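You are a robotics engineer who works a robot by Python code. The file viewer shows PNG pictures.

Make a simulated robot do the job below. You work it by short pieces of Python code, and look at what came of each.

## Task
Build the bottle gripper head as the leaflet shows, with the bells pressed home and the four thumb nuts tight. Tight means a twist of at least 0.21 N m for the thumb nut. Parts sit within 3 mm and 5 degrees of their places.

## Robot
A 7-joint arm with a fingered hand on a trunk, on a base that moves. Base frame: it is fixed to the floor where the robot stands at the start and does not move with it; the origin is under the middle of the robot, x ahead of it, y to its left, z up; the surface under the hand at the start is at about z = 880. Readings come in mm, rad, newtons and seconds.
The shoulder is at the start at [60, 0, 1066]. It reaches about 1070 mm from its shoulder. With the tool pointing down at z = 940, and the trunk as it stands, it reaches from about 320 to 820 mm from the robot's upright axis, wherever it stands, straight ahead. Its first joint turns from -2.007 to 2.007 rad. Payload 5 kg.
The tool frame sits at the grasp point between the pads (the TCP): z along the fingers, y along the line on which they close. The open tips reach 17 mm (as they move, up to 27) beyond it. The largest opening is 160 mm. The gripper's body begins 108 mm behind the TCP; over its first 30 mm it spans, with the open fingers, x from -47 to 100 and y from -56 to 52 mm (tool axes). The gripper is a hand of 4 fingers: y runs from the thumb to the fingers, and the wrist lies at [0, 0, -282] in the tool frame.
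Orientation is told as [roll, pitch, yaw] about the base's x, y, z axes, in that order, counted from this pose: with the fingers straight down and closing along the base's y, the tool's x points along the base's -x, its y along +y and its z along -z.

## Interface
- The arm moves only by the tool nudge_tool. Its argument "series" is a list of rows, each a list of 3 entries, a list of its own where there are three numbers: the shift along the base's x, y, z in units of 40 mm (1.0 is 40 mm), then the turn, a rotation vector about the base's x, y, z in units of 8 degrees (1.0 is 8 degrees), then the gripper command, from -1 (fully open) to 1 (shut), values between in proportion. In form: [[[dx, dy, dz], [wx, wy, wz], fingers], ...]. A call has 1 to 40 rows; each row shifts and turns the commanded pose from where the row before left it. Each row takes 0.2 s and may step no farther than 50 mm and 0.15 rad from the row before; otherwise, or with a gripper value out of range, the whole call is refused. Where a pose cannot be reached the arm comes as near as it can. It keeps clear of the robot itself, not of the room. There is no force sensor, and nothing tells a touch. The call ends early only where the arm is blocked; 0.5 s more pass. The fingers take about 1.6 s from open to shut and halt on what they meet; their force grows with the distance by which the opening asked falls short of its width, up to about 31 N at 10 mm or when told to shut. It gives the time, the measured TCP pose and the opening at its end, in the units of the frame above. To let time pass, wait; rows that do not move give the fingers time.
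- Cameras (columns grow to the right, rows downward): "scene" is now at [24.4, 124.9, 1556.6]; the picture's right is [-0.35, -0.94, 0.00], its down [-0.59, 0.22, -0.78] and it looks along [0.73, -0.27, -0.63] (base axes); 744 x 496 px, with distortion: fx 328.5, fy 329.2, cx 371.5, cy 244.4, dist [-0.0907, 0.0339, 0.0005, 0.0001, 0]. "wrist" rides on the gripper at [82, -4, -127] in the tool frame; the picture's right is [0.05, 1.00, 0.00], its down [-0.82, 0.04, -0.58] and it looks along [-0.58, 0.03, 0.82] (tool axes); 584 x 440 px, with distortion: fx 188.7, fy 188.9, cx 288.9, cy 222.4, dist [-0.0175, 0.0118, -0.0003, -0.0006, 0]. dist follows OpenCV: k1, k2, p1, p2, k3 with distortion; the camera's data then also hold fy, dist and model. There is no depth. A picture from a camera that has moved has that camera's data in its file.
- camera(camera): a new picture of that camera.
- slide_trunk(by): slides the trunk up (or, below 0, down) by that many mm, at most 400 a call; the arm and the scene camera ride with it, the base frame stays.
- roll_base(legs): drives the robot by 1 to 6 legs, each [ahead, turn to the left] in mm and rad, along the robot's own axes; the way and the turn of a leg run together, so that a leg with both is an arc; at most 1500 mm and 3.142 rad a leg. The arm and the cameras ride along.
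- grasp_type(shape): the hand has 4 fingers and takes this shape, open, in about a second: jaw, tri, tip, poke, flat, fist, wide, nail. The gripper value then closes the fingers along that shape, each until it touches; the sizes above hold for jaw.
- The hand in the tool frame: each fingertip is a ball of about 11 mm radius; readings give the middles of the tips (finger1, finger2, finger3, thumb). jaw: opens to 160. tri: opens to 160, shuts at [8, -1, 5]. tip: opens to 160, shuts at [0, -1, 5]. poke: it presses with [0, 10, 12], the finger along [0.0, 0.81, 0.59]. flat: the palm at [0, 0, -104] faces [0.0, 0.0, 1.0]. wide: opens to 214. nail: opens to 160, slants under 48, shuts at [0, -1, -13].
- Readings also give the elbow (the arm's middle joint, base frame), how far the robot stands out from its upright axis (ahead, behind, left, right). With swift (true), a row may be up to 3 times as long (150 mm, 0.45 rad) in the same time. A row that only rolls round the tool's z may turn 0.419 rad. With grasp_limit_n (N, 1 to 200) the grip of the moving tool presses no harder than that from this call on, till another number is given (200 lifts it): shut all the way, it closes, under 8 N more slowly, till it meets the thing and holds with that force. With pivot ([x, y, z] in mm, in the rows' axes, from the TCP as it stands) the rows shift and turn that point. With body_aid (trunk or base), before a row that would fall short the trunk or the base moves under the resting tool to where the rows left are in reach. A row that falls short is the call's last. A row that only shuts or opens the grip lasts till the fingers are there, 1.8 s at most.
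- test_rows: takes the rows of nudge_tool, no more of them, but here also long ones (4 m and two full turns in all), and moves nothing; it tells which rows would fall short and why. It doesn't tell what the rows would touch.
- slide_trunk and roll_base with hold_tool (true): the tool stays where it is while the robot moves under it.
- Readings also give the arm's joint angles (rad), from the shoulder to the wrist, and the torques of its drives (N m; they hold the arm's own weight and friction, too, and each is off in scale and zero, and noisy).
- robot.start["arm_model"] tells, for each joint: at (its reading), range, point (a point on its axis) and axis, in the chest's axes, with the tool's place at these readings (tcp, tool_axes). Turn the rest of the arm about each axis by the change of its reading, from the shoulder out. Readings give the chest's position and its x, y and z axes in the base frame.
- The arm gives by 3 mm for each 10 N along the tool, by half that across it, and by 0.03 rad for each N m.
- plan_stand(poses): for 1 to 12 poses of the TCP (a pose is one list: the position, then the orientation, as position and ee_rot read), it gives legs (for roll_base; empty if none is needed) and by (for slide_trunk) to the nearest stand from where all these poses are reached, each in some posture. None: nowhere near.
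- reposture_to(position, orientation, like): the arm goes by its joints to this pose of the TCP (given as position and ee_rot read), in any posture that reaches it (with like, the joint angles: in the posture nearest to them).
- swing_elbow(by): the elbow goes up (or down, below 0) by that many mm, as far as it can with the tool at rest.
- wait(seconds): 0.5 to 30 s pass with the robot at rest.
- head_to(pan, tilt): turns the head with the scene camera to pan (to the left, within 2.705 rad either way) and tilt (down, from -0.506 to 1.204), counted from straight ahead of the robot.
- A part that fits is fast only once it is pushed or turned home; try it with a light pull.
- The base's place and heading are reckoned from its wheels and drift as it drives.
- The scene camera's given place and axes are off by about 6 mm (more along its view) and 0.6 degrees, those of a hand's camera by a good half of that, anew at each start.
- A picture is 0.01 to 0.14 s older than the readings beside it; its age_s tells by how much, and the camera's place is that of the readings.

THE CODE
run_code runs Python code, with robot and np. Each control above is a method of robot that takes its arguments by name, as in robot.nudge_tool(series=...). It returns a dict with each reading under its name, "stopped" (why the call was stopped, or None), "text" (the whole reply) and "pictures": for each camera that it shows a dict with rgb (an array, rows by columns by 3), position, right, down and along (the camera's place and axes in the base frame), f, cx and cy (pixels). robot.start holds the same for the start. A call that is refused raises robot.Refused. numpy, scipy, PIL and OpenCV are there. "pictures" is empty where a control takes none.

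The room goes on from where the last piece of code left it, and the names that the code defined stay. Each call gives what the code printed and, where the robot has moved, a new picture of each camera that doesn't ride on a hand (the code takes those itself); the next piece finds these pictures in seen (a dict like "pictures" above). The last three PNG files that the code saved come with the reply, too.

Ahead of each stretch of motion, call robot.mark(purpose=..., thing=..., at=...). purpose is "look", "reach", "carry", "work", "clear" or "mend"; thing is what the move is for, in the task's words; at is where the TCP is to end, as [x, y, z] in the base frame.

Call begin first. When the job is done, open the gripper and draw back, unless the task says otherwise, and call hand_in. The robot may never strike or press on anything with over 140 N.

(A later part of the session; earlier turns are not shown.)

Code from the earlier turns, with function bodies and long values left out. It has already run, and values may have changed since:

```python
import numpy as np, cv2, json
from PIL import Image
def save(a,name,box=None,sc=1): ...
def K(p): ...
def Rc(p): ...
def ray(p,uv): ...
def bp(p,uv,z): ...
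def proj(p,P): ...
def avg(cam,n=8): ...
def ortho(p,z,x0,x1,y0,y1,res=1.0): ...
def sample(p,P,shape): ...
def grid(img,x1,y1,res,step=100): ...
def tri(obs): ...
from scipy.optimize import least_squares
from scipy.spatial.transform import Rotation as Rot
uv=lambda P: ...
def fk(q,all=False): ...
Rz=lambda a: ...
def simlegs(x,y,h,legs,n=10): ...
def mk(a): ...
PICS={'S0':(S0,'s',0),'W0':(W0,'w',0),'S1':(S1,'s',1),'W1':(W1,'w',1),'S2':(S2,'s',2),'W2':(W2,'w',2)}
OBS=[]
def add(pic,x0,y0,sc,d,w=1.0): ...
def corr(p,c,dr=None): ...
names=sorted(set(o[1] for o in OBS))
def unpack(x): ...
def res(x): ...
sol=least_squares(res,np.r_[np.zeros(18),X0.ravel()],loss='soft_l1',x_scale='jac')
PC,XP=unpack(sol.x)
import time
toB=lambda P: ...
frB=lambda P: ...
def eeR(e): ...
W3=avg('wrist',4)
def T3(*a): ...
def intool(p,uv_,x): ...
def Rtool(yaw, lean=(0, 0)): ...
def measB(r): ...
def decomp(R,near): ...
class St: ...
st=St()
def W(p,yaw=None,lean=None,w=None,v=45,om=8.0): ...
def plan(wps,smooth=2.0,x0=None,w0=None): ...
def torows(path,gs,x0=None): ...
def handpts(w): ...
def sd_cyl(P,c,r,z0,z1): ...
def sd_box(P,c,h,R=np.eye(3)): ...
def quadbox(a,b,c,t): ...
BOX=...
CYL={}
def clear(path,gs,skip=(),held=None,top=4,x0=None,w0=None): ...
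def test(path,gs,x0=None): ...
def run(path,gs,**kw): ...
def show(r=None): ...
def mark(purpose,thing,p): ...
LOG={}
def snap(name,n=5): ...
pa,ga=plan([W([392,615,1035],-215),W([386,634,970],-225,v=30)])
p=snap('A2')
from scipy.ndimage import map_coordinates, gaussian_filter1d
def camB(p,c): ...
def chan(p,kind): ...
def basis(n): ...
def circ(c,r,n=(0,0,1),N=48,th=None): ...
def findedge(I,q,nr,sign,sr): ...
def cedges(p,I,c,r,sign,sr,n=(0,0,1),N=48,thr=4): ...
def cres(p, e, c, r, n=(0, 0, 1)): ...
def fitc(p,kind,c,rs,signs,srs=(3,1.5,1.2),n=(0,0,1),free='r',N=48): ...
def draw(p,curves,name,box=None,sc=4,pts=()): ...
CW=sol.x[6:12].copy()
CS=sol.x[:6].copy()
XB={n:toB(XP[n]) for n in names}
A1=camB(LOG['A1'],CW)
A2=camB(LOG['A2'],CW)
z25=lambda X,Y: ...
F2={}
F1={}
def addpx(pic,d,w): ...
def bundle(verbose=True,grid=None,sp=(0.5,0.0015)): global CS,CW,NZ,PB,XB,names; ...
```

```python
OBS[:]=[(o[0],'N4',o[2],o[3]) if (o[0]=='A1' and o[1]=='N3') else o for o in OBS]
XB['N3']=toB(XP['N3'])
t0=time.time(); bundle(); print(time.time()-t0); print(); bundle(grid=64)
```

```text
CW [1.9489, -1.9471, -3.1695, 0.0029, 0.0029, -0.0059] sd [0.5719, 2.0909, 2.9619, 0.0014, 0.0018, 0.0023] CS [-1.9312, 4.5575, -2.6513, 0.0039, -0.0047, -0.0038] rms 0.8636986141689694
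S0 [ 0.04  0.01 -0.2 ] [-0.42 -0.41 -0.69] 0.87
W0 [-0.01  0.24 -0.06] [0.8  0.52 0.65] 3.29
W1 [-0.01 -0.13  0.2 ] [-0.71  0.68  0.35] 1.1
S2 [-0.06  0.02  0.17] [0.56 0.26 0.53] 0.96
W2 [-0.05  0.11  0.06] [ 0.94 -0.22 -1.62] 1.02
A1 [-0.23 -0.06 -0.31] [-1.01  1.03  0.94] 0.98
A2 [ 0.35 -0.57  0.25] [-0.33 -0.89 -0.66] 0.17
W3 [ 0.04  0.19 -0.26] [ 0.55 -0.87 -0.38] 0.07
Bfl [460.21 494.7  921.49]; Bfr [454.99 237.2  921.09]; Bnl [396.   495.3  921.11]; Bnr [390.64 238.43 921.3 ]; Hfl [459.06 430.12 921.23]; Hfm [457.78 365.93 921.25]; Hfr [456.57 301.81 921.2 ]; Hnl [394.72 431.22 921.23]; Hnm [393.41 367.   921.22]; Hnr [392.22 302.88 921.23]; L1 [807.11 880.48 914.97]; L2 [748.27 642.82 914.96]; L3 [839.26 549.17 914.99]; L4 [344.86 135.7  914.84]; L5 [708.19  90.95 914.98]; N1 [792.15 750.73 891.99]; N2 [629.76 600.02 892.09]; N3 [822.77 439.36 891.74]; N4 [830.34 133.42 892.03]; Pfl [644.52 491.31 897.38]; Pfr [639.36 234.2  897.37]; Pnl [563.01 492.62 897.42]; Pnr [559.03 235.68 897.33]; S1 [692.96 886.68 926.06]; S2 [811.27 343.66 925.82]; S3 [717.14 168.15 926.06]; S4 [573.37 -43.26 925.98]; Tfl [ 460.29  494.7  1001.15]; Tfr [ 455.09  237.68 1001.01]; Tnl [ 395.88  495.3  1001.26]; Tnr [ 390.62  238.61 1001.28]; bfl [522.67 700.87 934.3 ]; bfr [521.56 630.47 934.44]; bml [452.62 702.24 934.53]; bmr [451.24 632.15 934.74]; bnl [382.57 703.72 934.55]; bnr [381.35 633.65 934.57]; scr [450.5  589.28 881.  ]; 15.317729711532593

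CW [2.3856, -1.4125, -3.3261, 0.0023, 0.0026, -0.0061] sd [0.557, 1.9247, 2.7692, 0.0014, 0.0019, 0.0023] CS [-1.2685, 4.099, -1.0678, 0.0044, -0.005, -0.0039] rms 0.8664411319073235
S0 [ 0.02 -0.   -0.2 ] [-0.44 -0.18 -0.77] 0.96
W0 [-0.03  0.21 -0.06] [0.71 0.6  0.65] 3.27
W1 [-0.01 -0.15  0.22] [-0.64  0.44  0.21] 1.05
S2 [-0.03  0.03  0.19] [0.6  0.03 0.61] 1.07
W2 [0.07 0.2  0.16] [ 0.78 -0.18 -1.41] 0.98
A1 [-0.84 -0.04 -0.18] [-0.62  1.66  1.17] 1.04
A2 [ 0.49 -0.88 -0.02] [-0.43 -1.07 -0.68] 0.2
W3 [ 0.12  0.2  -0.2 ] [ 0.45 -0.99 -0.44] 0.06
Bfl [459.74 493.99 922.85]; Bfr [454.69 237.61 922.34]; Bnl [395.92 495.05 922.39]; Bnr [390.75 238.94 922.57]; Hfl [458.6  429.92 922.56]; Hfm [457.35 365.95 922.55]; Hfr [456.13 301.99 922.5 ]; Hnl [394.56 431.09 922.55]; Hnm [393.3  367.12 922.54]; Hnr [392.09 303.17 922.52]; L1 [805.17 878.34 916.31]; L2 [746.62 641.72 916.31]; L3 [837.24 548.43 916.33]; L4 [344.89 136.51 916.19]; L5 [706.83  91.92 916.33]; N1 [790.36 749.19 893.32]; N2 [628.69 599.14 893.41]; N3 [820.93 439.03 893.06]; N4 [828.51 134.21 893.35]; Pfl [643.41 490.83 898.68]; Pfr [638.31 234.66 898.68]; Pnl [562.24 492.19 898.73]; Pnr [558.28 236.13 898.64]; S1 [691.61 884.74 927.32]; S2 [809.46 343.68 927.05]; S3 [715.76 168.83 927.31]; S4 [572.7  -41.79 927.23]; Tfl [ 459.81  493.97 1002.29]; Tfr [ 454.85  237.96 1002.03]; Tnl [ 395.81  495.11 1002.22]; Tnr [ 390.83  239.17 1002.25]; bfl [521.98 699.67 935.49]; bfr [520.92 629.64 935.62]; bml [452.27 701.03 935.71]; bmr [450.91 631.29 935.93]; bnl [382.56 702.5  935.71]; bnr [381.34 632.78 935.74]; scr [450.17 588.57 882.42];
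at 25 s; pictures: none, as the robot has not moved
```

```python
PCT=np.array([-0.3,-1.3,5.0])
def err(): return measB(st.r)[0]-st.x[:3]
def tcp_for(pt,yaw,lean=(0,0)): return np.array(pt,float)-Rtool(yaw,lean)@PCT
def grip(w,**kw):
    r=robot.nudge_tool(series=[[[0,0,0],[0,0,0],float(np.clip(1-w/80,-1,1))]],**kw); st.r=r; st.w=w
    if r['stopped']: print('!!',r['text'])
    return r
def sync():
    for n in names:
        if n in CYL and n[0] in 'bLSNT' and n not in MOVED:
            CYL[n][0]=XB[n][:2].copy(); CYL[n][3]=XB[n][2]
            if n[0]=='b': CYL[n][1]=24
MOVED=set(); sync(); ZT=877.
BOX['bench'][0][2]=ZT-15; BOX['plate']=(np.array([425,366,899.5]),np.array([65,152,23]),np.eye(3)); BOX['tray'][0][:]=[451,666,885]
c=XB['bnr']; g=tcp_for([c[0],c[1],c[2]-12],-225)-err()
pa,ga=plan([W([g[0],g[1],950],v=20),W(g,v=14)],smooth=1); print(len(pa),clear(pa,ga))
mark("reach","bell",g); run(pa,ga); show()
p=snap('B1o',3); grip(0); show(); p=snap('B1c',3)
q=camB(LOG['B1o'],CW); f=fitc(q,'blue',c,[19.8,23.6],[1,-1],free='z'); print(f['c'],f['rms'])
q=camB(LOG['B1c'],CW); f=fitc(q,'blue',c,[19.8,23.6],[1,-1],free='z'); print(f['c'],f['rms'])
draw(q,[circ(f['c'],r) for r in f['rs']],'a.png',(190,120,400,300),6)
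```

```text
4 [('bnr', (10.2, 3, [0.0, -48.0, 4.0])), ('bnl', (13.4, 3, [0.0, -50.0, -9.0])), ('bmr', (14.5, 3, [0.0, -50.0, -9.0])), ('bml', (16.2, 3, [0.0, -50.0, -9.0]))]
t 26.3 meas [378.37 630.74 930.  ] -224.97 [ 0.16 -0.08] err [-1.17  0.17 -0.04] w 69.8 tips [-1.0, 45.2, 5.6] [0.2, -47.8, 4.4] 
   q [0.389, -0.086, 0.869, 2.388, -0.155, 0.946, 2.571] tq [0.0, -6.75, -1.73, -7.3, -0.03, 0.14, -0.06] chest 1065.8
t 28.4 meas [378.56 631.1  930.  ] -224.97 [ 0.08 -0.16] err [-0.97  0.53 -0.04] w 39.6 tips [0.2, 28.1, 5.8] [0.2, -33.1, 4.7] 
   q [0.389, -0.086, 0.869, 2.389, -0.154, 0.944, 2.571] tq [-0.18, -6.81, -1.84, -6.66, -0.13, 0.33, -0.08] chest 1065.8
[381.01 632.7  936.96] 0.2981713051145371
[377.98 631.19 936.88] 0.3100665411312703
at 28 s; pictures: scene, a.png
```

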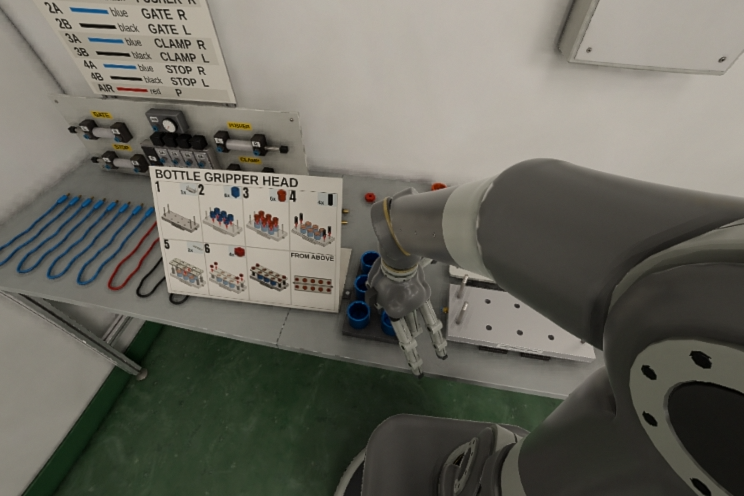

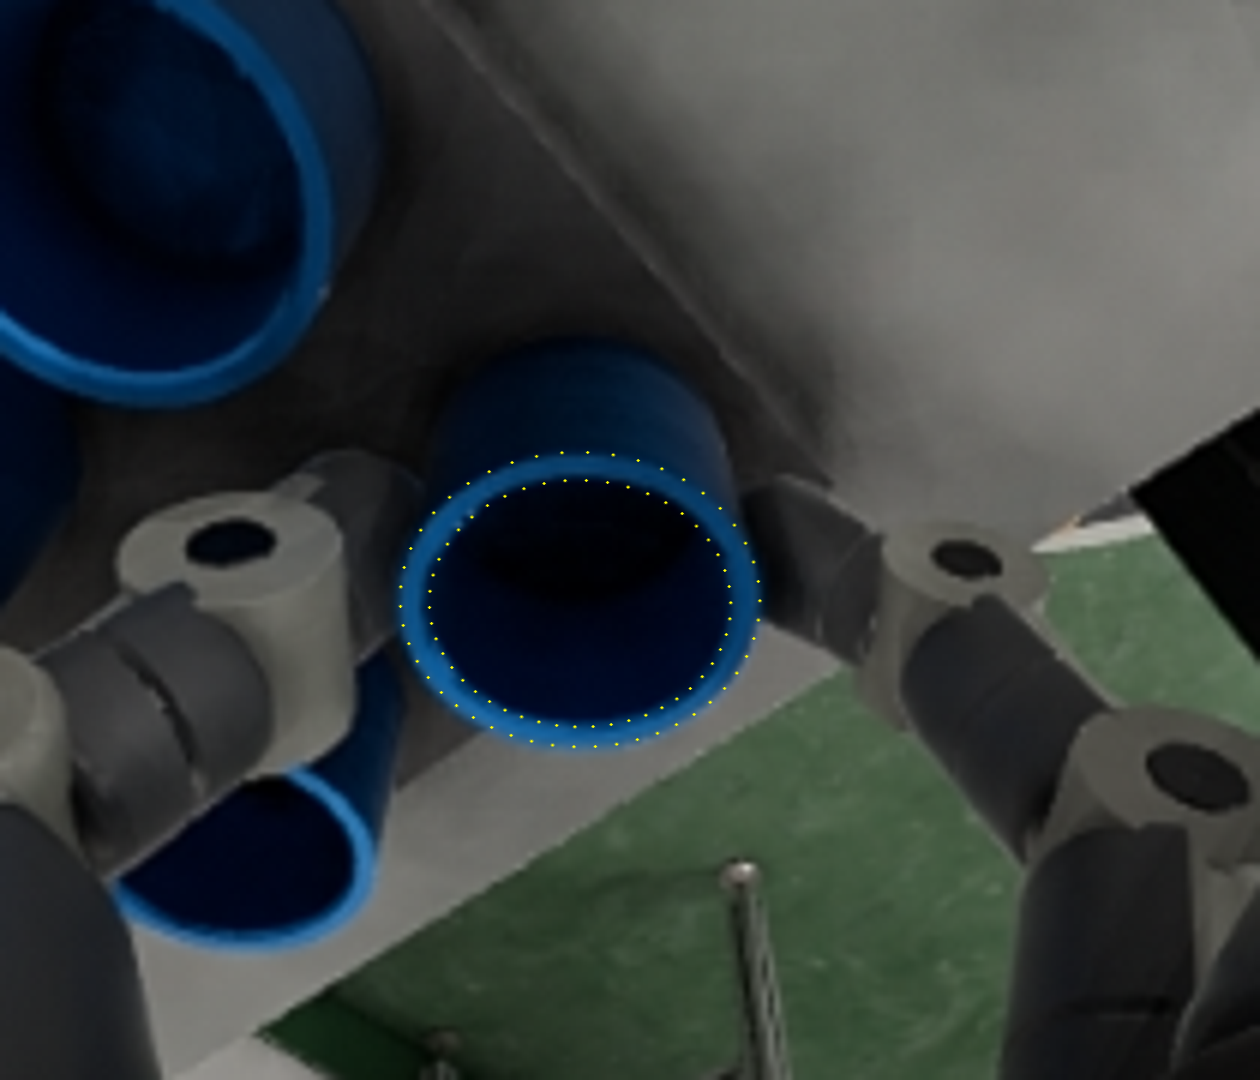

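```python
def cyl_samples(p,c,n,R,h0,h1,nb=25,ns=8):
    # silhouette of a cylinder part hanging from c along -n between depths h0..h1: bottom arc and side lines
    e1,e2=basis(n); o=p['position']-c; a=np.arctan2(o@e2,o@e1); D=np.hypot(o@e1,o@e2)
    if D<R*1.05: return np.zeros((0,2)),np.zeros((0,2))
    hw=np.arccos(R/D); th=a+np.linspace(-hw,hw,nb+2)[1:-1]
    rad=lambda t: np.cos(t)[:,None]*e1+np.sin(t)[:,None]*e2
    P=c-n*h1+R*rad(th); Tn=np.cross(n,rad(th))
    for s in(-1,1):
        t=np.full(ns,a+s*hw); P=np.vstack([P,c-n*np.linspace(h0,h1,ns+2)[1:-1,None]+R*rad(t)]); Tn=np.vstack([Tn,np.tile(n,(ns,1))])
    q=proj(p,P); t=proj(p,P+Tn*0.1)-q; nr=np.c_[t[:,1],-t[:,0]]; nr/=np.linalg.norm(nr,axis=1)[:,None]
    nr*=np.sign(((q-proj(p,c-n*(h0+h1)/2))*nr).sum(1))[:,None]
    return q,nr
def ring_samples(p,c,n,R,N=48):
    q=proj(p,circ(c,R,n,N)); t=np.roll(q,-1,0)-np.roll(q,1,0); nr=np.c_[t[:,1],-t[:,0]]; nr/=np.linalg.norm(nr,axis=1)[:,None]
    return q,nr*np.sign(((q-q.mean(0))*nr).sum(1))[:,None]
def fitmodel(p,model,x0,sig,srs=(3,2,1.2,1.2),verbose=False):
    # model(p,x)-> list of (q,nr,channel,sign,weight); sig: prior sd per parameter
    x0=np.array(x0,float); x=x0.copy(); sig=np.array(sig,float); CH={}
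    for sr in srs:
        E=[]
        for q,nr,ch,sg,w in model(p,x):
            if ch not in CH: CH[ch]=chan(p,ch)
            if len(q)==0: E.append((q,np.zeros(0,bool))); continue
            e,mag,ok=findedge(CH[ch],q,nr,sg,sr); ok&=mag>max(2.5,0.2*np.percentile(mag,75)); E.append((e,ok))
        def f(y):
            return np.concatenate([(((e-q)*nr).sum(1)*w)[ok]/0.25 for (q,nr,_,_,w),(e,ok) in zip(model(p,y),E) if len(e)==len(q) ]+[(y-x0)/sig])
        s=least_squares(f,x,loss='soft_l1' if sr>1.5 else 'cauchy',x_scale=np.minimum(sig,1)); x=s.x
    sd=np.sqrt(np.diag(np.linalg.pinv(s.jac.T@s.jac)))
    return dict(x=x,sd=sd,rms=float(np.median(np.abs(s.fun[:-len(x)]))*0.25),n=[int(ok.sum()) for e,ok in E],pts=np.vstack([m[0] for m in model(p,x)]),E=np.vstack([e[ok] for e,ok in E]))
def nvec(a,b): n=np.array([np.tan(np.radians(a)),np.tan(np.radians(b)),1]); return n/np.linalg.norm(n)
def bellmodel(p,x):
    c=x[:3]; n=nvec(x[3],x[4]); Ri,Ro,H,Rs=x[5:9]
    return [ring_samples(p,c,n,Ri)+('blue',1,1),ring_samples(p,c,n,Ro)+('blue',-1,1),cyl_samples(p,c,n,Rs,8,H)+('blue',-1,1.5)]
def drawpts(p,pts,name,box=None,sc=5,e=None):
    box=box or (0,0,p['rgb'].shape[1],p['rgb'].shape[0])
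    im=np.array(Image.fromarray(p['rgb']).crop(box).resize((int((box[2]-box[0])*sc),int((box[3]-box[1])*sc)),Image.BICUBIC))
    for P,col in((pts,(255,255,0)),(e,(255,0,255))):
        if P is None: continue
        for a in np.round(((np.array(P)-np.array(box[:2])+.5)*sc-.5)*16).clip(-1e6,1e6).astype(np.int32): cv2.circle(im,(int(a[0]),int(a[1])),16,col,-1,cv2.LINE_AA,4)
    Image.fromarray(im).save(name)
e=1e-3; allp=[]
for k,ns in(('A2',['bnr','bml','bfl','bfr']),('B1o',['bnr','bnl'])):
    q=camB(LOG[k],CW)
    for n in ns:
        f=fitmodel(q,bellmodel,np.r_[XB[n],0,0,19.5,23.3,43,23.3],[3,3,e,e,e,1,1,5,1]); print(k,n,f['x'],round(f['rms'],2),f['n'])
        if k=='A2': allp.append(f['pts'])
drawpts(camB(LOG['A2'],CW),np.vstack(allp),'a.png',(50,0,350,270),5)
HELDB=(47,np.array([[0,0,14,24],[0,0,44,7],[14,0,28,9],[-14,0,28,9],[0,14,28,9],[0,-14,28,9]]))
def yawscan(pt,yaws,w,skip=(),lean=(0,0)):
    out=[]
    for y in yaws:
        x=np.r_[tcp_for(pt,y,lean),y,lean]; c=clear([x],[w],skip=skip,x0=x,w0=w,top=1)[0]; out.append(f"{y}:{c[1][0]:.0f}{c[0]}")
    return ' '.join(out)
for h in['Hfr','Hfm','Hfl','Hnr','Hnm','Hnl']:
    print(h,yawscan(XB[h]+[0,0,31],range(-290,-170,10),64,skip=('plate',))); CYL['t'+h]=[XB[h][:2],24,922,965.5]
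for h in['Hfr','Hfm','Hfl','Hnr','Hnm','Hnl']: del CYL['t'+h]
```

```text
A2 bnr [380.97 634.07 935.74  -0.    -0.    19.99  23.5   38.83  22.51] 0.17 [48, 48, 36]
A2 bml [452.33 702.42 935.71  -0.    -0.    19.55  23.29  36.44  22.89] 0.26 [38, 39, 39]
A2 bfl [522.09 701.25 935.49   0.    -0.    19.67  23.29  37.19  22.75] 0.3 [48, 48, 36]
A2 bfr [520.6  631.3  935.62   0.    -0.    19.52  23.38  36.58  23.13] 0.3 [48, 42, 36]
B1o bnr [380.31 633.39 935.74  -0.    -0.    20.4   23.77  38.24  23.21] 0.18 [42, 48, 38]
B1o bnl [381.7  703.86 935.71  -0.    -0.    19.63  23.86  52.74  22.69] 0.21 [35, 34, 14]
Hfr -290:47Tnr -280:34Tnr -270:21Tnr -260:6Tnr -250:-7Tnr -240:-8Tnr -230:7Tnr -220:3Tnr -210:-11Tnr -200:-4Tnr -190:-4Tfr -180:-7Tfr
Hfm -290:30tHfr -280:36tHfr -270:42tHfr -260:35tHfr -250:28tHfr -240:20tHfr -230:10Tnr -220:1Tnr -210:-3tHfr -200:-10tHfr -190:-15tHfr -180:-16tHfr
Hfl -290:-4Tnl -280:10Tnl -270:24Tnl -260:35tHfm -250:28tHfm -240:20tHfm -230:13tHfm -220:5tHfm -210:-3tHfm -200:-10tHfm -190:-15tHfm -180:-16tHfm
Hnr -290:-9tHfr -280:-14tHfr -270:-16tHfr -260:-14tHfr -250:-8tHfr -240:-2tHfr -230:6tHfr -220:10tHfm -210:10Tnr -200:4Tnr -190:-4Tnr -180:-7Tnr
Hnm -290:-9tHfm -280:-14tHfm -270:-16tHfm -260:-14tHfm -250:-8tHfm -240:-2tHfm -230:6tHfm -220:5tHnr -210:-3tHnr -200:-10tHnr -190:-15tHnr -180:-16tHnr
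Hnl -290:-9tHfl -280:-14tHfl -270:-16tHfl -260:-14tHfl -250:-8tHfl -240:-2tHfl -230:6tHfl -220:5tHnm -210:-3tHnm -200:-10tHnm -190:-15tHnm -180:-16tHnm
at 28 s; pictures: a.png
```

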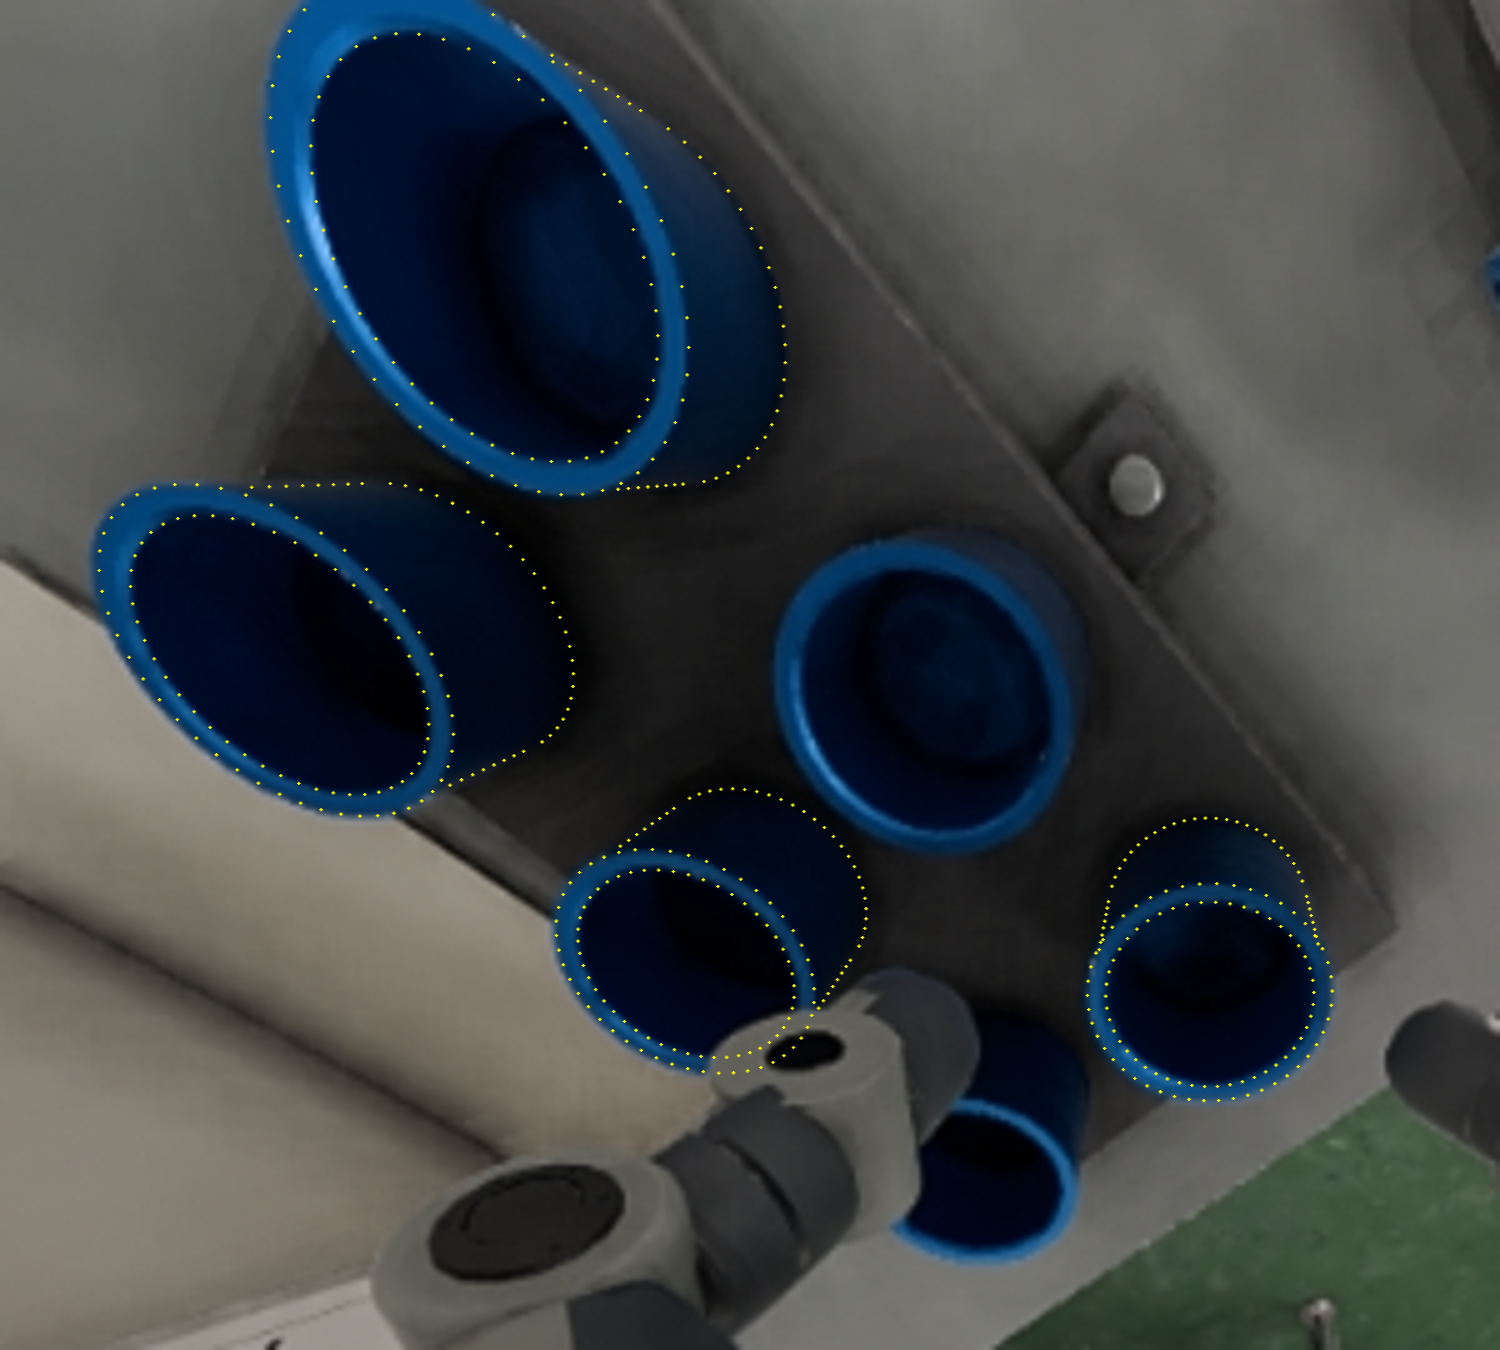

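```python
MOVED.add('bnr'); del CYL['bnr']
PCT=np.array([-0.3,0.0,5.0])
h=XB['Hfm']; g=tcp_for(h+[0,0,38-12+30],-250); x=st.x[:3]
pa,ga=plan([W(x+[0,0,25],v=14),W([385,600,1072],v=42),W([435,440,1072],-245),W([g[0],g[1]+5,1040],-250),W(g,v=25)])
print(len(pa),clear(pa,ga,held=HELDB,skip=('tray',)))
mark("carry","bell",g-[0,0,30]); run(pa,ga); show()
p=snap('B1h'); q=camB(p,CW)
c0=measB(st.r)[0]+[0,0,6]
f=fitmodel(q,bellmodel,np.r_[c0,0,0,20.0,23.5,38,22.8],[3,3,3,5,5,.3,.2,.3,.3],srs=(5,3,2,1.2,1.2)); print(f['x'],f['sd'],f['rms'],f['n'])
drawpts(q,f['pts'],'a.png',(190,120,400,300),6); save(p['rgb'],'b.png',None,2.5)
```

```text
15 [('bench', (3.2, 0, [0.0, 0.0, 44.0])), ('plate', (10.1, 14, [0.0, 0.0, 44.0])), ('bnl', (15.3, 0, [0.0, -39.0, -9.0])), ('bmr', (15.9, 0, [0.0, -39.0, -9.0]))]
t 32.9 meas [456.31 365.66 983.  ] -249.78 [-0.16 -0.06] err [-1.14 -0.01 -0.55] w 39.5 tips [0.2, 28.1, 5.8] [0.5, -32.1, 4.6] 
   q [0.298, -0.051, 0.002, 2.224, -0.305, 1.133, 2.238] tq [-0.92, -11.86, -0.08, -8.13, -0.24, 0.05, 0.02] chest 1065.7
[456.22 365.78 990.04  -1.37  -0.76  19.83  23.51  38.49  22.71] [0.22 0.56 0.85 0.2  0.36 0.16 0.16 0.54 0.18] 0.15592041124500117 [48, 39, 39]
at 33 s; pictures: scene, a.png, b.png
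```

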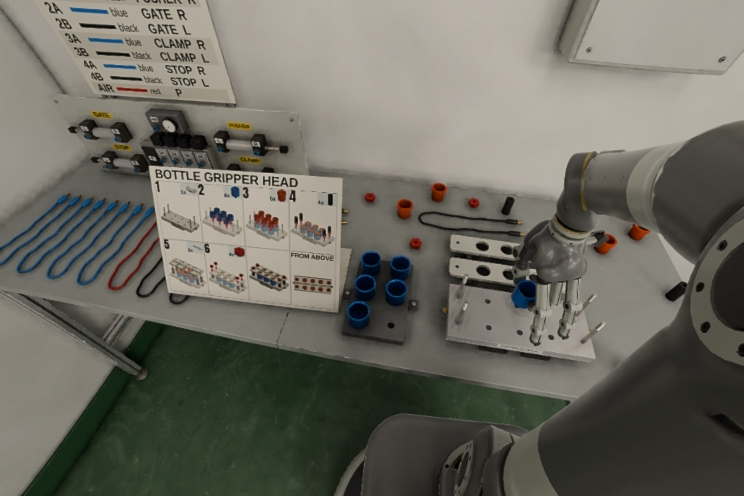

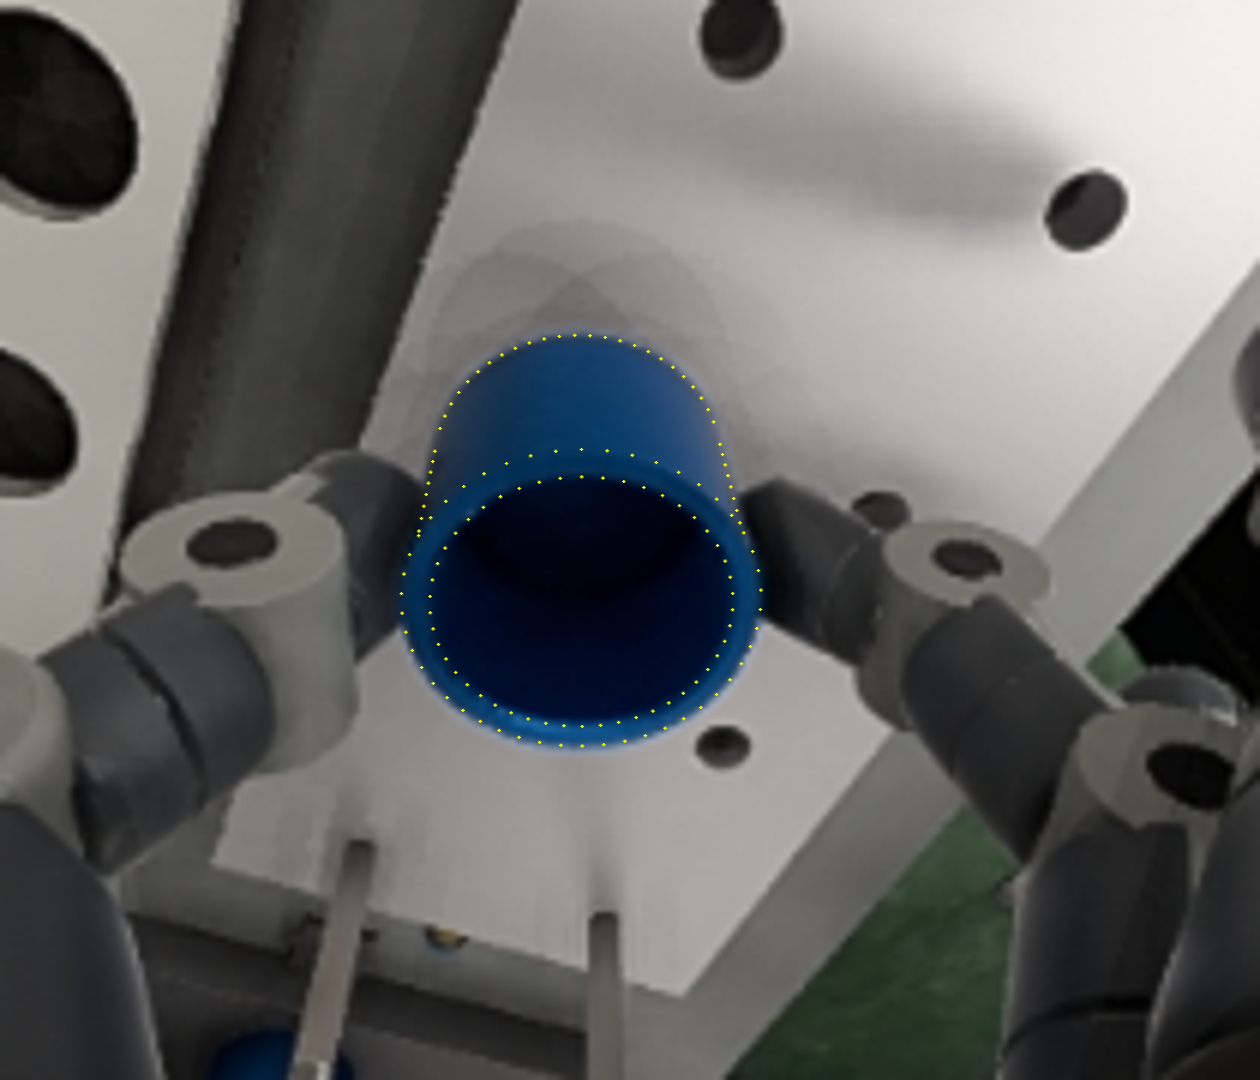

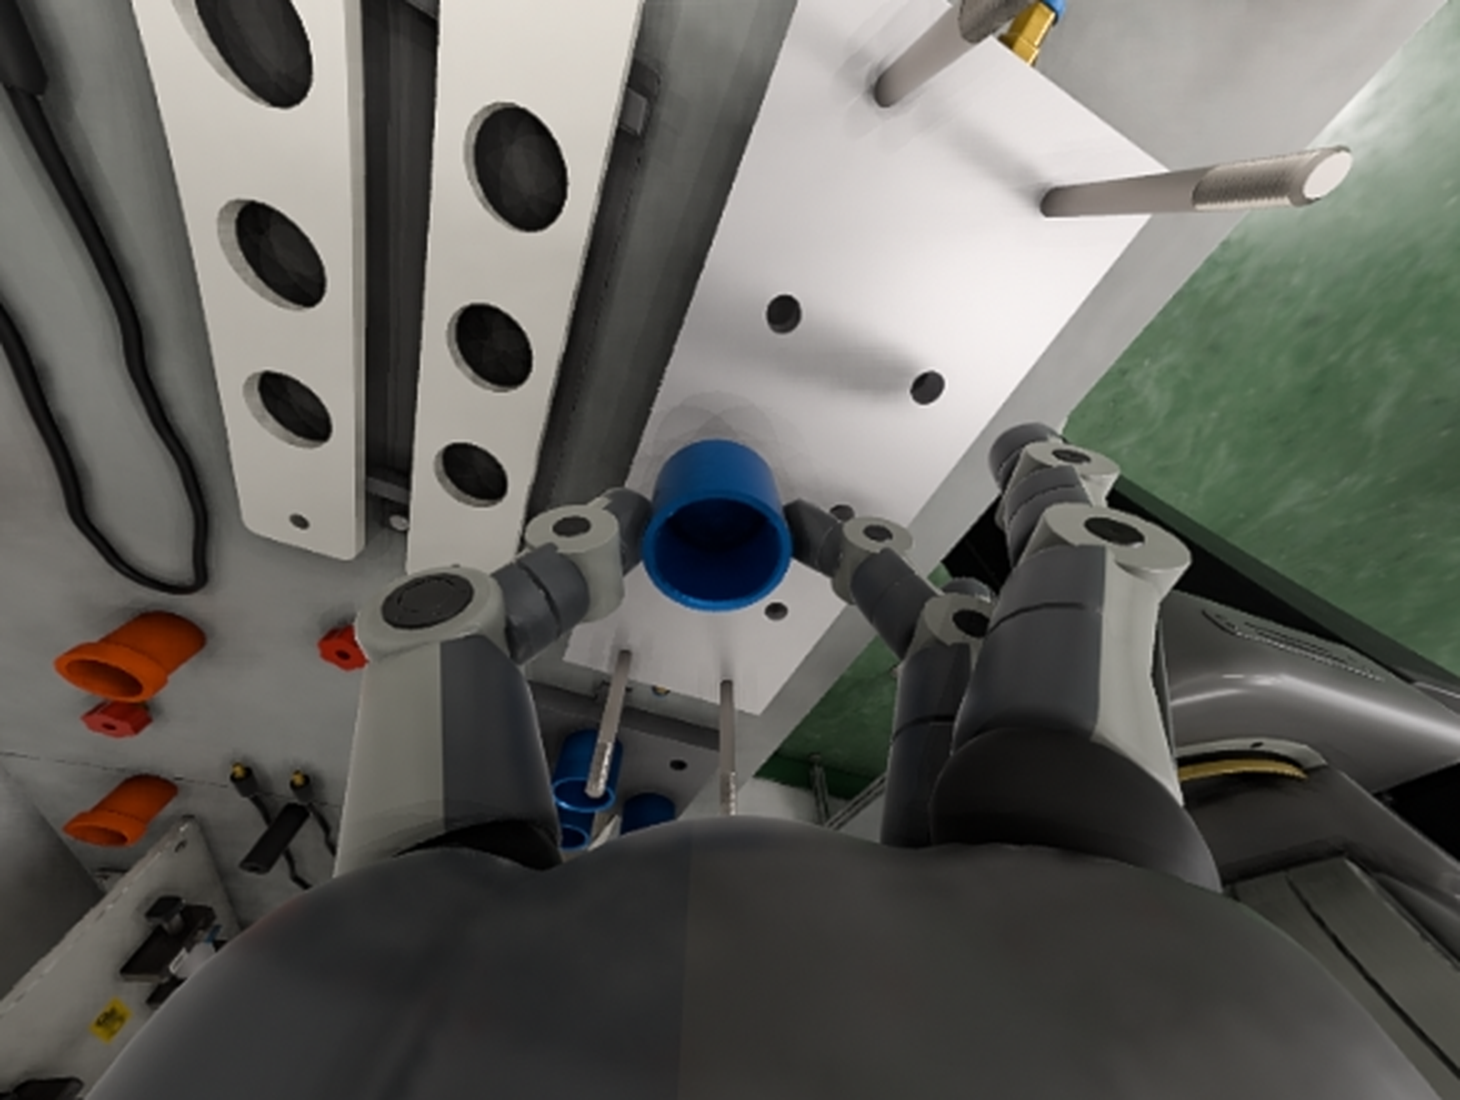

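```python
def holes(q,hs):
    out={}
    for n in hs:
        f=fitc(q,'gray',XB[n],[6.1],[1],srs=(2.5,1.2,1.0),N=24)
        if f and f['rms']<0.15 and f['n']>=20: out[n]=f; print('  ',n,f['c']-XB[n],f['rs'],round(f['rms'],2),f['n'])
    return out
Fh=holes(q,['Hfr','Hnr','Hnl'])
PICS['B1h']=(LOG['B1h'],'w',2); addpx('B1h',{k:f['px'] for k,f in Fh.items()},3)
add('B1h',0,0,2.5,dict(Tnr=(1326,176),Pfl=(299,521),N2=(345,655),N1=(112,722),L2=(104,672),L1=(100,830),S1=(255,867),Tfl=(594,793)),0.7)
bundle(grid=64)
q=PB['B1h']; print(); Fh=holes(q,['Hfr','Hnr','Hnl'])
f=fitmodel(q,bellmodel,np.r_[c0,0,0,20.0,23.5,38,22.8],[3,3,3,5,5,.3,.2,.3,.3],srs=(5,3,2,1.2,1.2)); print(f['x'],f['x'][:3]-nvec(*f['x'][3:5])*50,XB['Hfm'])
save(avg('scene',6)['rgb'],'a.png',(480,240,600,360),9)
```

```text
Hfr [0.97 0.88 0.  ] [6.31] 0.08 24
   Hnr [1.11 0.85 0.  ] [6.34] 0.09 24
   Hnl [1.13 1.02 0.  ] [6.15] 0.06 24
CW [2.7727, -1.2629, -3.6185, 0.0026, 0.0022, -0.0056] sd [0.4439, 1.9064, 2.7601, 0.0012, 0.0017, 0.0021] CS [-1.3362, 3.5615, -1.2035, 0.0047, -0.0047, -0.004] rms 0.8857669834852616
S0 [-0.    0.01 -0.26] [-0.53 -0.09 -1.01] 1.13
W0 [-0.06  0.23 -0.04] [0.84 0.68 0.69] 3.18
W1 [-0.01 -0.12  0.19] [-0.71  0.44  0.2 ] 1.04
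S2 [-0.01  0.02  0.24] [ 0.71 -0.05  0.81] 1.18
W2 [-0.03  0.45  0.12] [ 0.57 -0.14 -1.72] 1.01
A1 [-1.26 -0.16 -0.4 ] [-0.88  2.09  0.99] 1.27
A2 [ 0.19 -0.53 -0.14] [-0.32 -0.71 -0.49] 0.18
W3 [ 0.07  0.25 -0.14] [ 0.64 -0.68 -0.51] 0.04
B1h [ 0.63 -0.19  0.26] [ 0.07 -0.77  0.1 ] 1.16
Bfl [459.74 494.26 923.3 ]; Bfr [454.74 237.95 922.81]; Bnl [395.91 495.33 922.88]; Bnr [390.77 239.23 923.03]; Hfl [458.62 430.2  922.99]; Hfm [457.37 366.23 922.98]; Hfr [456.13 302.32 922.96]; Hnl [394.58 431.35 922.96]; Hnm [393.32 367.39 922.98]; Hnr [392.18 303.45 922.9 ]; L1 [807.2  880.69 916.35]; L2 [747.53 641.83 916.14]; L3 [837.28 548.76 916.35]; L4 [345.08 136.83 916.26]; L5 [707.24  92.27 916.4 ]; N1 [789.48 749.1  893.72]; N2 [628.01 599.59 894.24]; N3 [820.57 439.44 893.68]; N4 [828.32 134.78 893.95]; Pfl [642.95 491.07 899.22]; Pfr [638.26 235.09 899.22]; Pnl [562.16 492.48 899.28]; Pnr [558.27 236.53 899.18]; S1 [690.59 884.41 928.14]; S2 [809.02 344.08 927.77]; S3 [715.49 169.32 928.01]; S4 [572.69 -41.36 927.98]; Tfl [ 459.82  494.24 1003.24]; Tfr [ 454.89  238.25 1002.86]; Tnl [ 395.8   495.38 1003.04]; Tnr [ 390.83  239.41 1003.48]; bfl [521.71 699.8  936.22]; bfr [520.66 629.78 936.34]; bml [452.02 701.12 936.43]; bmr [450.7  631.39 936.67]; bnl [382.33 702.56 936.44]; bnr [381.16 632.85 936.47]; scr [449.99 588.73 883.19]; 
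   Hfr [-0.03  0.02  0.  ] [6.3] 0.1 24
   Hnr [0.1 0.  0. ] [6.34] 0.09 24
   Hnl [ 0.04 -0.04  0.  ] [6.14] 0.09 24
[455.13 365.3  990.06  -1.32  -0.78  19.83  23.5   38.49  22.72] [456.28 365.99 940.08] [457.37 366.23 922.98]
at 33 s; pictures: a.png
```

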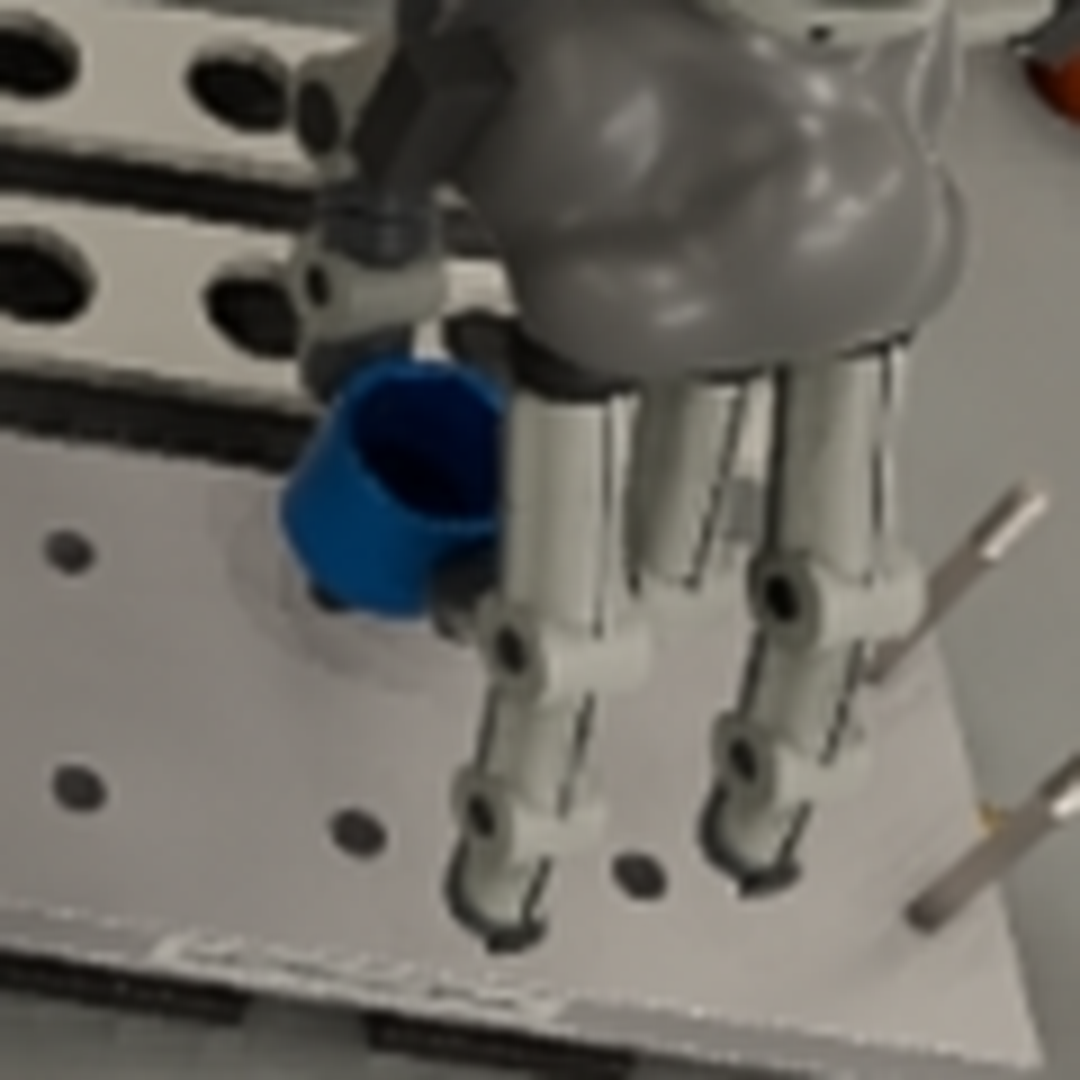

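```python
def align(P,n,Pt,dyaw=0):
    # new command so that the held point P goes to Pt and the held axis n becomes upright
    ax=np.cross(n,[0,0,1]); s=np.linalg.norm(ax); dR=Rot.from_rotvec(ax/s*np.arcsin(s)).as_matrix() if s>1e-9 else np.eye(3)
    dR=Rz(np.radians(dyaw))@dR
    y,l=decomp(dR@Rtool(st.x[3],st.x[4:]),st.x[3]); return np.array(Pt)+dR@(st.x[:3]-P),y,l
def loc(p,hs,bs=()):
    q=camB(p,CW); Fh=holes(q,hs); d=np.mean([f['c']-XB[n] for n,f in Fh.items()],0); q['position']=q['position']-d; return q
BELL=[20.0,23.5,38.4,22.75]
def fitbell(q,c0,big=False):
    f=fitmodel(q,bellmodel,np.r_[c0,0,0,BELL],[3,3,3,5,5,.3,.1,.2,.2],srs=(5,3,2,1.2,1.2) if big else (3,2,1.2,1.2))
    f['c']=f['x'][:3]; f['ax']=nvec(*f['x'][3:5]); f['tip']=f['c']-50*f['ax']; print('  bell',f['x'][:5],'tip',f['tip'],round(f['rms'],2),f['n']); return f
f=fitbell(q,c0,True); h=XB['Hfm']
g,y,l=align(f['tip'],f['ax'],[h[0],h[1],f['tip'][2]-10]); print(g,y,l)
pa,ga=plan([W(g,y,l,v=8),W(g-[0,0,12],v=5)],smooth=1); print(len(pa))
run(pa,ga); show()
p=snap('B1i',3); q=loc(p,['Hfr','Hnr','Hnl']); f=fitbell(q,measB(st.r)[0]+[0,0,7]); drawpts(q,f['pts'],'a.png',(190,120,400,300),5)
```

```text
bell [455.13 365.29 990.09  -1.32  -0.77] tip [456.28 365.96 940.11] 0.16 [48, 39, 39]
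[459.54 366.52 973.51] -250.0 [1.32 0.77]
5
t 34.1 meas [459.33 366.14 961.8 ] -249.84 [1.29 0.66] err [-0.2  -0.38  0.29] w 39.8 tips [0.2, 28.1, 5.8] [0.5, -32.1, 4.6] 
   q [0.291, 0.0, 0.01, 2.229, -0.316, 1.093, 2.281] tq [-0.23, -11.57, -0.17, -7.46, -0.05, -0.09, 0.0] chest 1065.7
   Hfr [0.02 0.3  0.  ] [6.31] 0.09 24
   Hnr [0.28 0.3  0.  ] [6.33] 0.03 24
   Hnl [ 0.4  -0.01  0.  ] [6.15] 0.02 24
  bell [457.97 366.04 969.41   0.56  -0.06] tip [457.48 366.09 919.42] 0.2 [48, 39, 39]
at 34 s; pictures: scene, a.png
```

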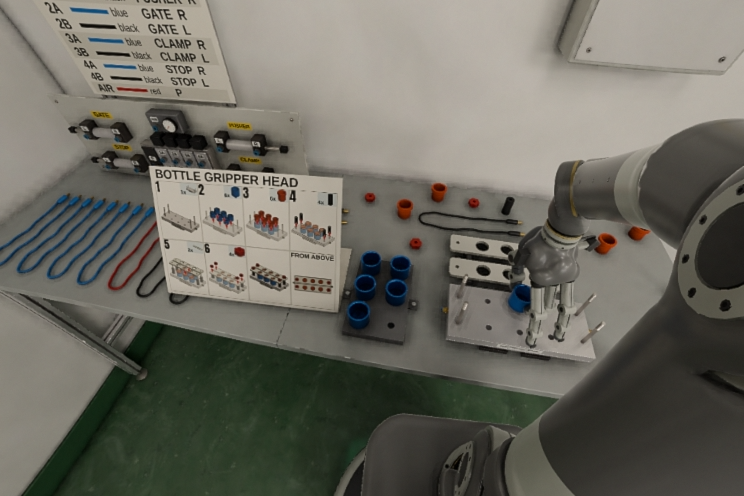

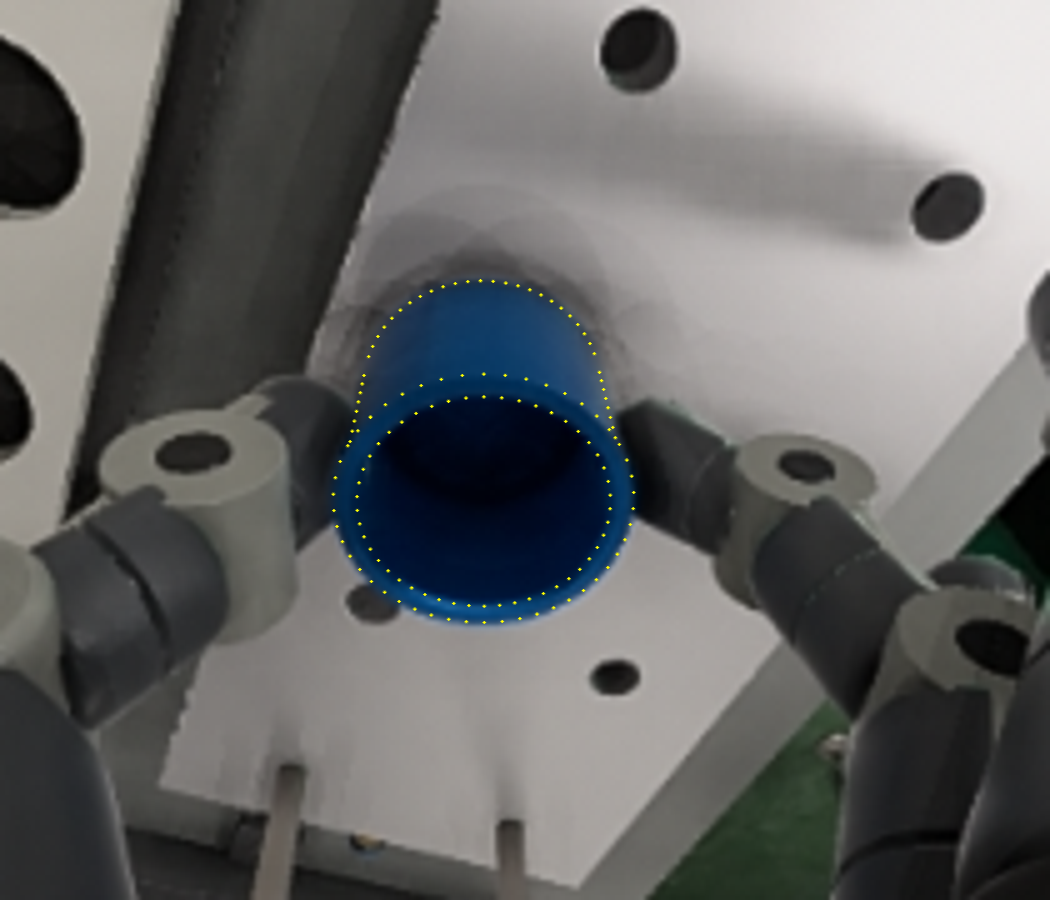

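```python
def force(r,ref):
    qj=np.array(r['joint angles']); p,Rt,pts,axs=fk(qj,True); J=np.cross(axs,p-pts)/1000
    dt=np.array(r['joint torques'])-np.array(ref['joint torques']); Cx=np.array(r['chest axes']).T
    F=np.linalg.lstsq(J[:6],dt[:6],rcond=None)[0]; return toB(Cx@F)
ref=st.r
mark("work","bell",st.x[:3]-[0,0,8])
pa,ga=plan([W(st.x[:3]-[0,0,14],v=4)],smooth=1); run(pa,ga); show(); print('F',force(st.r,ref))
p=snap('B1p',3); q=loc(p,['Hfr','Hnr','Hnl']); f=fitbell(q,measB(st.r)[0]+[0,0,7]); drawpts(q,f['pts'],'a.png',(190,120,400,300),5)
```

```text
t 35.3 meas [459.21 367.34 953.3 ] -249.84 [1.17 0.8 ] err [-0.33  0.82  5.79] w 40.6 tips [0.1, 30.1, 6.0] [0.6, -30.8, 2.6] 
   q [0.29, 0.014, 0.01, 2.241, -0.305, 1.058, 2.295] tq [0.17, -8.08, -0.38, -5.42, 0.25, -0.47, -0.08] chest 1065.9
F [ 1.93 -0.96 -9.83]
   Hfr [-0.   -0.12  0.  ] [6.34] 0.07 24
   Hnr [ 0.01 -0.11  0.  ] [6.41] 0.05 24
   Hnl [0.23 0.01 0.  ] [6.24] 0.06 24
  bell [457.66 366.23 962.54   0.14  -0.04] tip [457.54 366.27 912.54] 0.17 [48, 38, 40]
at 35 s; pictures: scene, a.png
```

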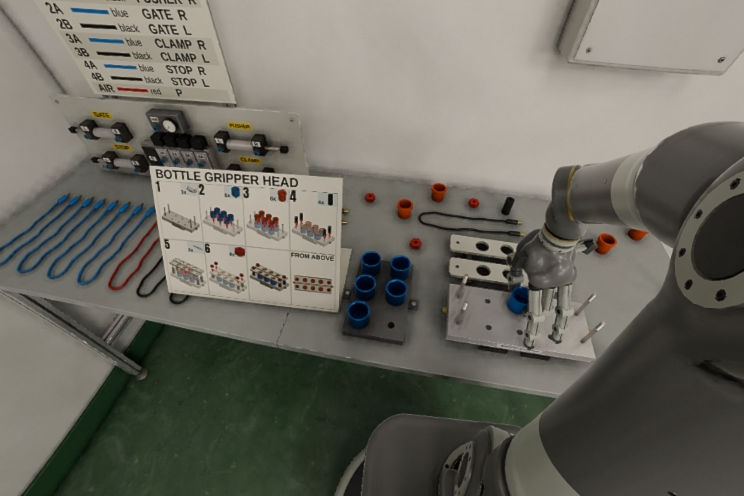

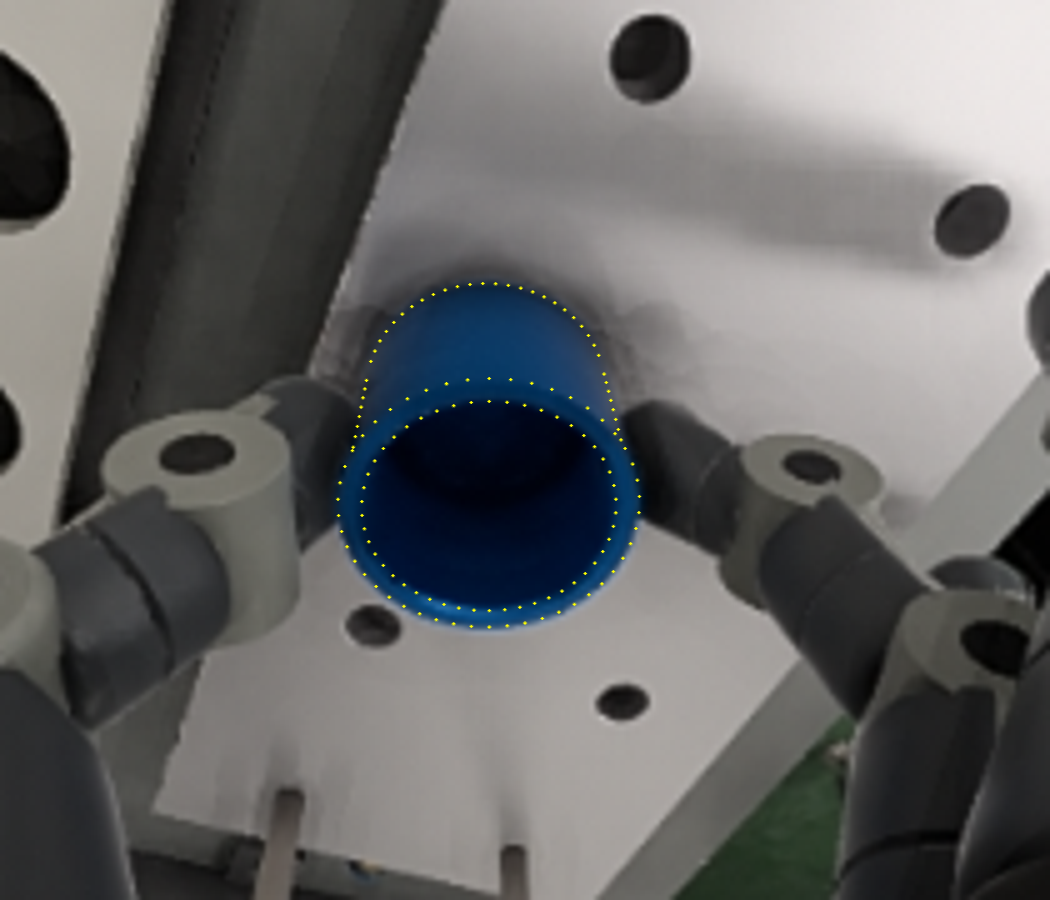

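```python
pa,ga=plan([W(st.x[:3]-[0,0,7],v=4)],smooth=1); run(pa,ga); show(); print('F',force(st.r,ref))
p=snap('B1q',3); q=loc(p,['Hfr','Hnr','Hnl','Hfl']); f=fitbell(q,measB(st.r)[0]+[0,0,9]); drawpts(q,f['pts'],'a.png',(190,120,400,300),5)
```

```text
t 36.2 meas [459.7  367.57 950.5 ] -249.84 [0.94 0.77] err [0.16 1.05 9.99] w 41.9 tips [0.1, 30.5, 4.9] [0.5, -30.3, 3.0] 
   q [0.288, 0.017, 0.01, 2.241, -0.304, 1.047, 2.3] tq [-0.19, -2.27, -0.46, -1.66, -0.32, -0.23, 0.04] chest 1065.9
F [  3.57  -1.33 -25.02]
   Hfr [-1.4  0.   0. ] [6.32] 0.07 24
   Hnr [-1.21  0.08  0.  ] [6.38] 0.08 24
   Hnl [-1.27  0.08  0.  ] [6.18] 0.05 24
   Hfl [-1.31  0.01  0.  ] [6.19] 0.1 24
  bell [457.24 366.19 962.18   0.07  -0.34] tip [457.18 366.48 912.19] 0.2 [48, 38, 39]
at 36 s; pictures: scene, a.png
```

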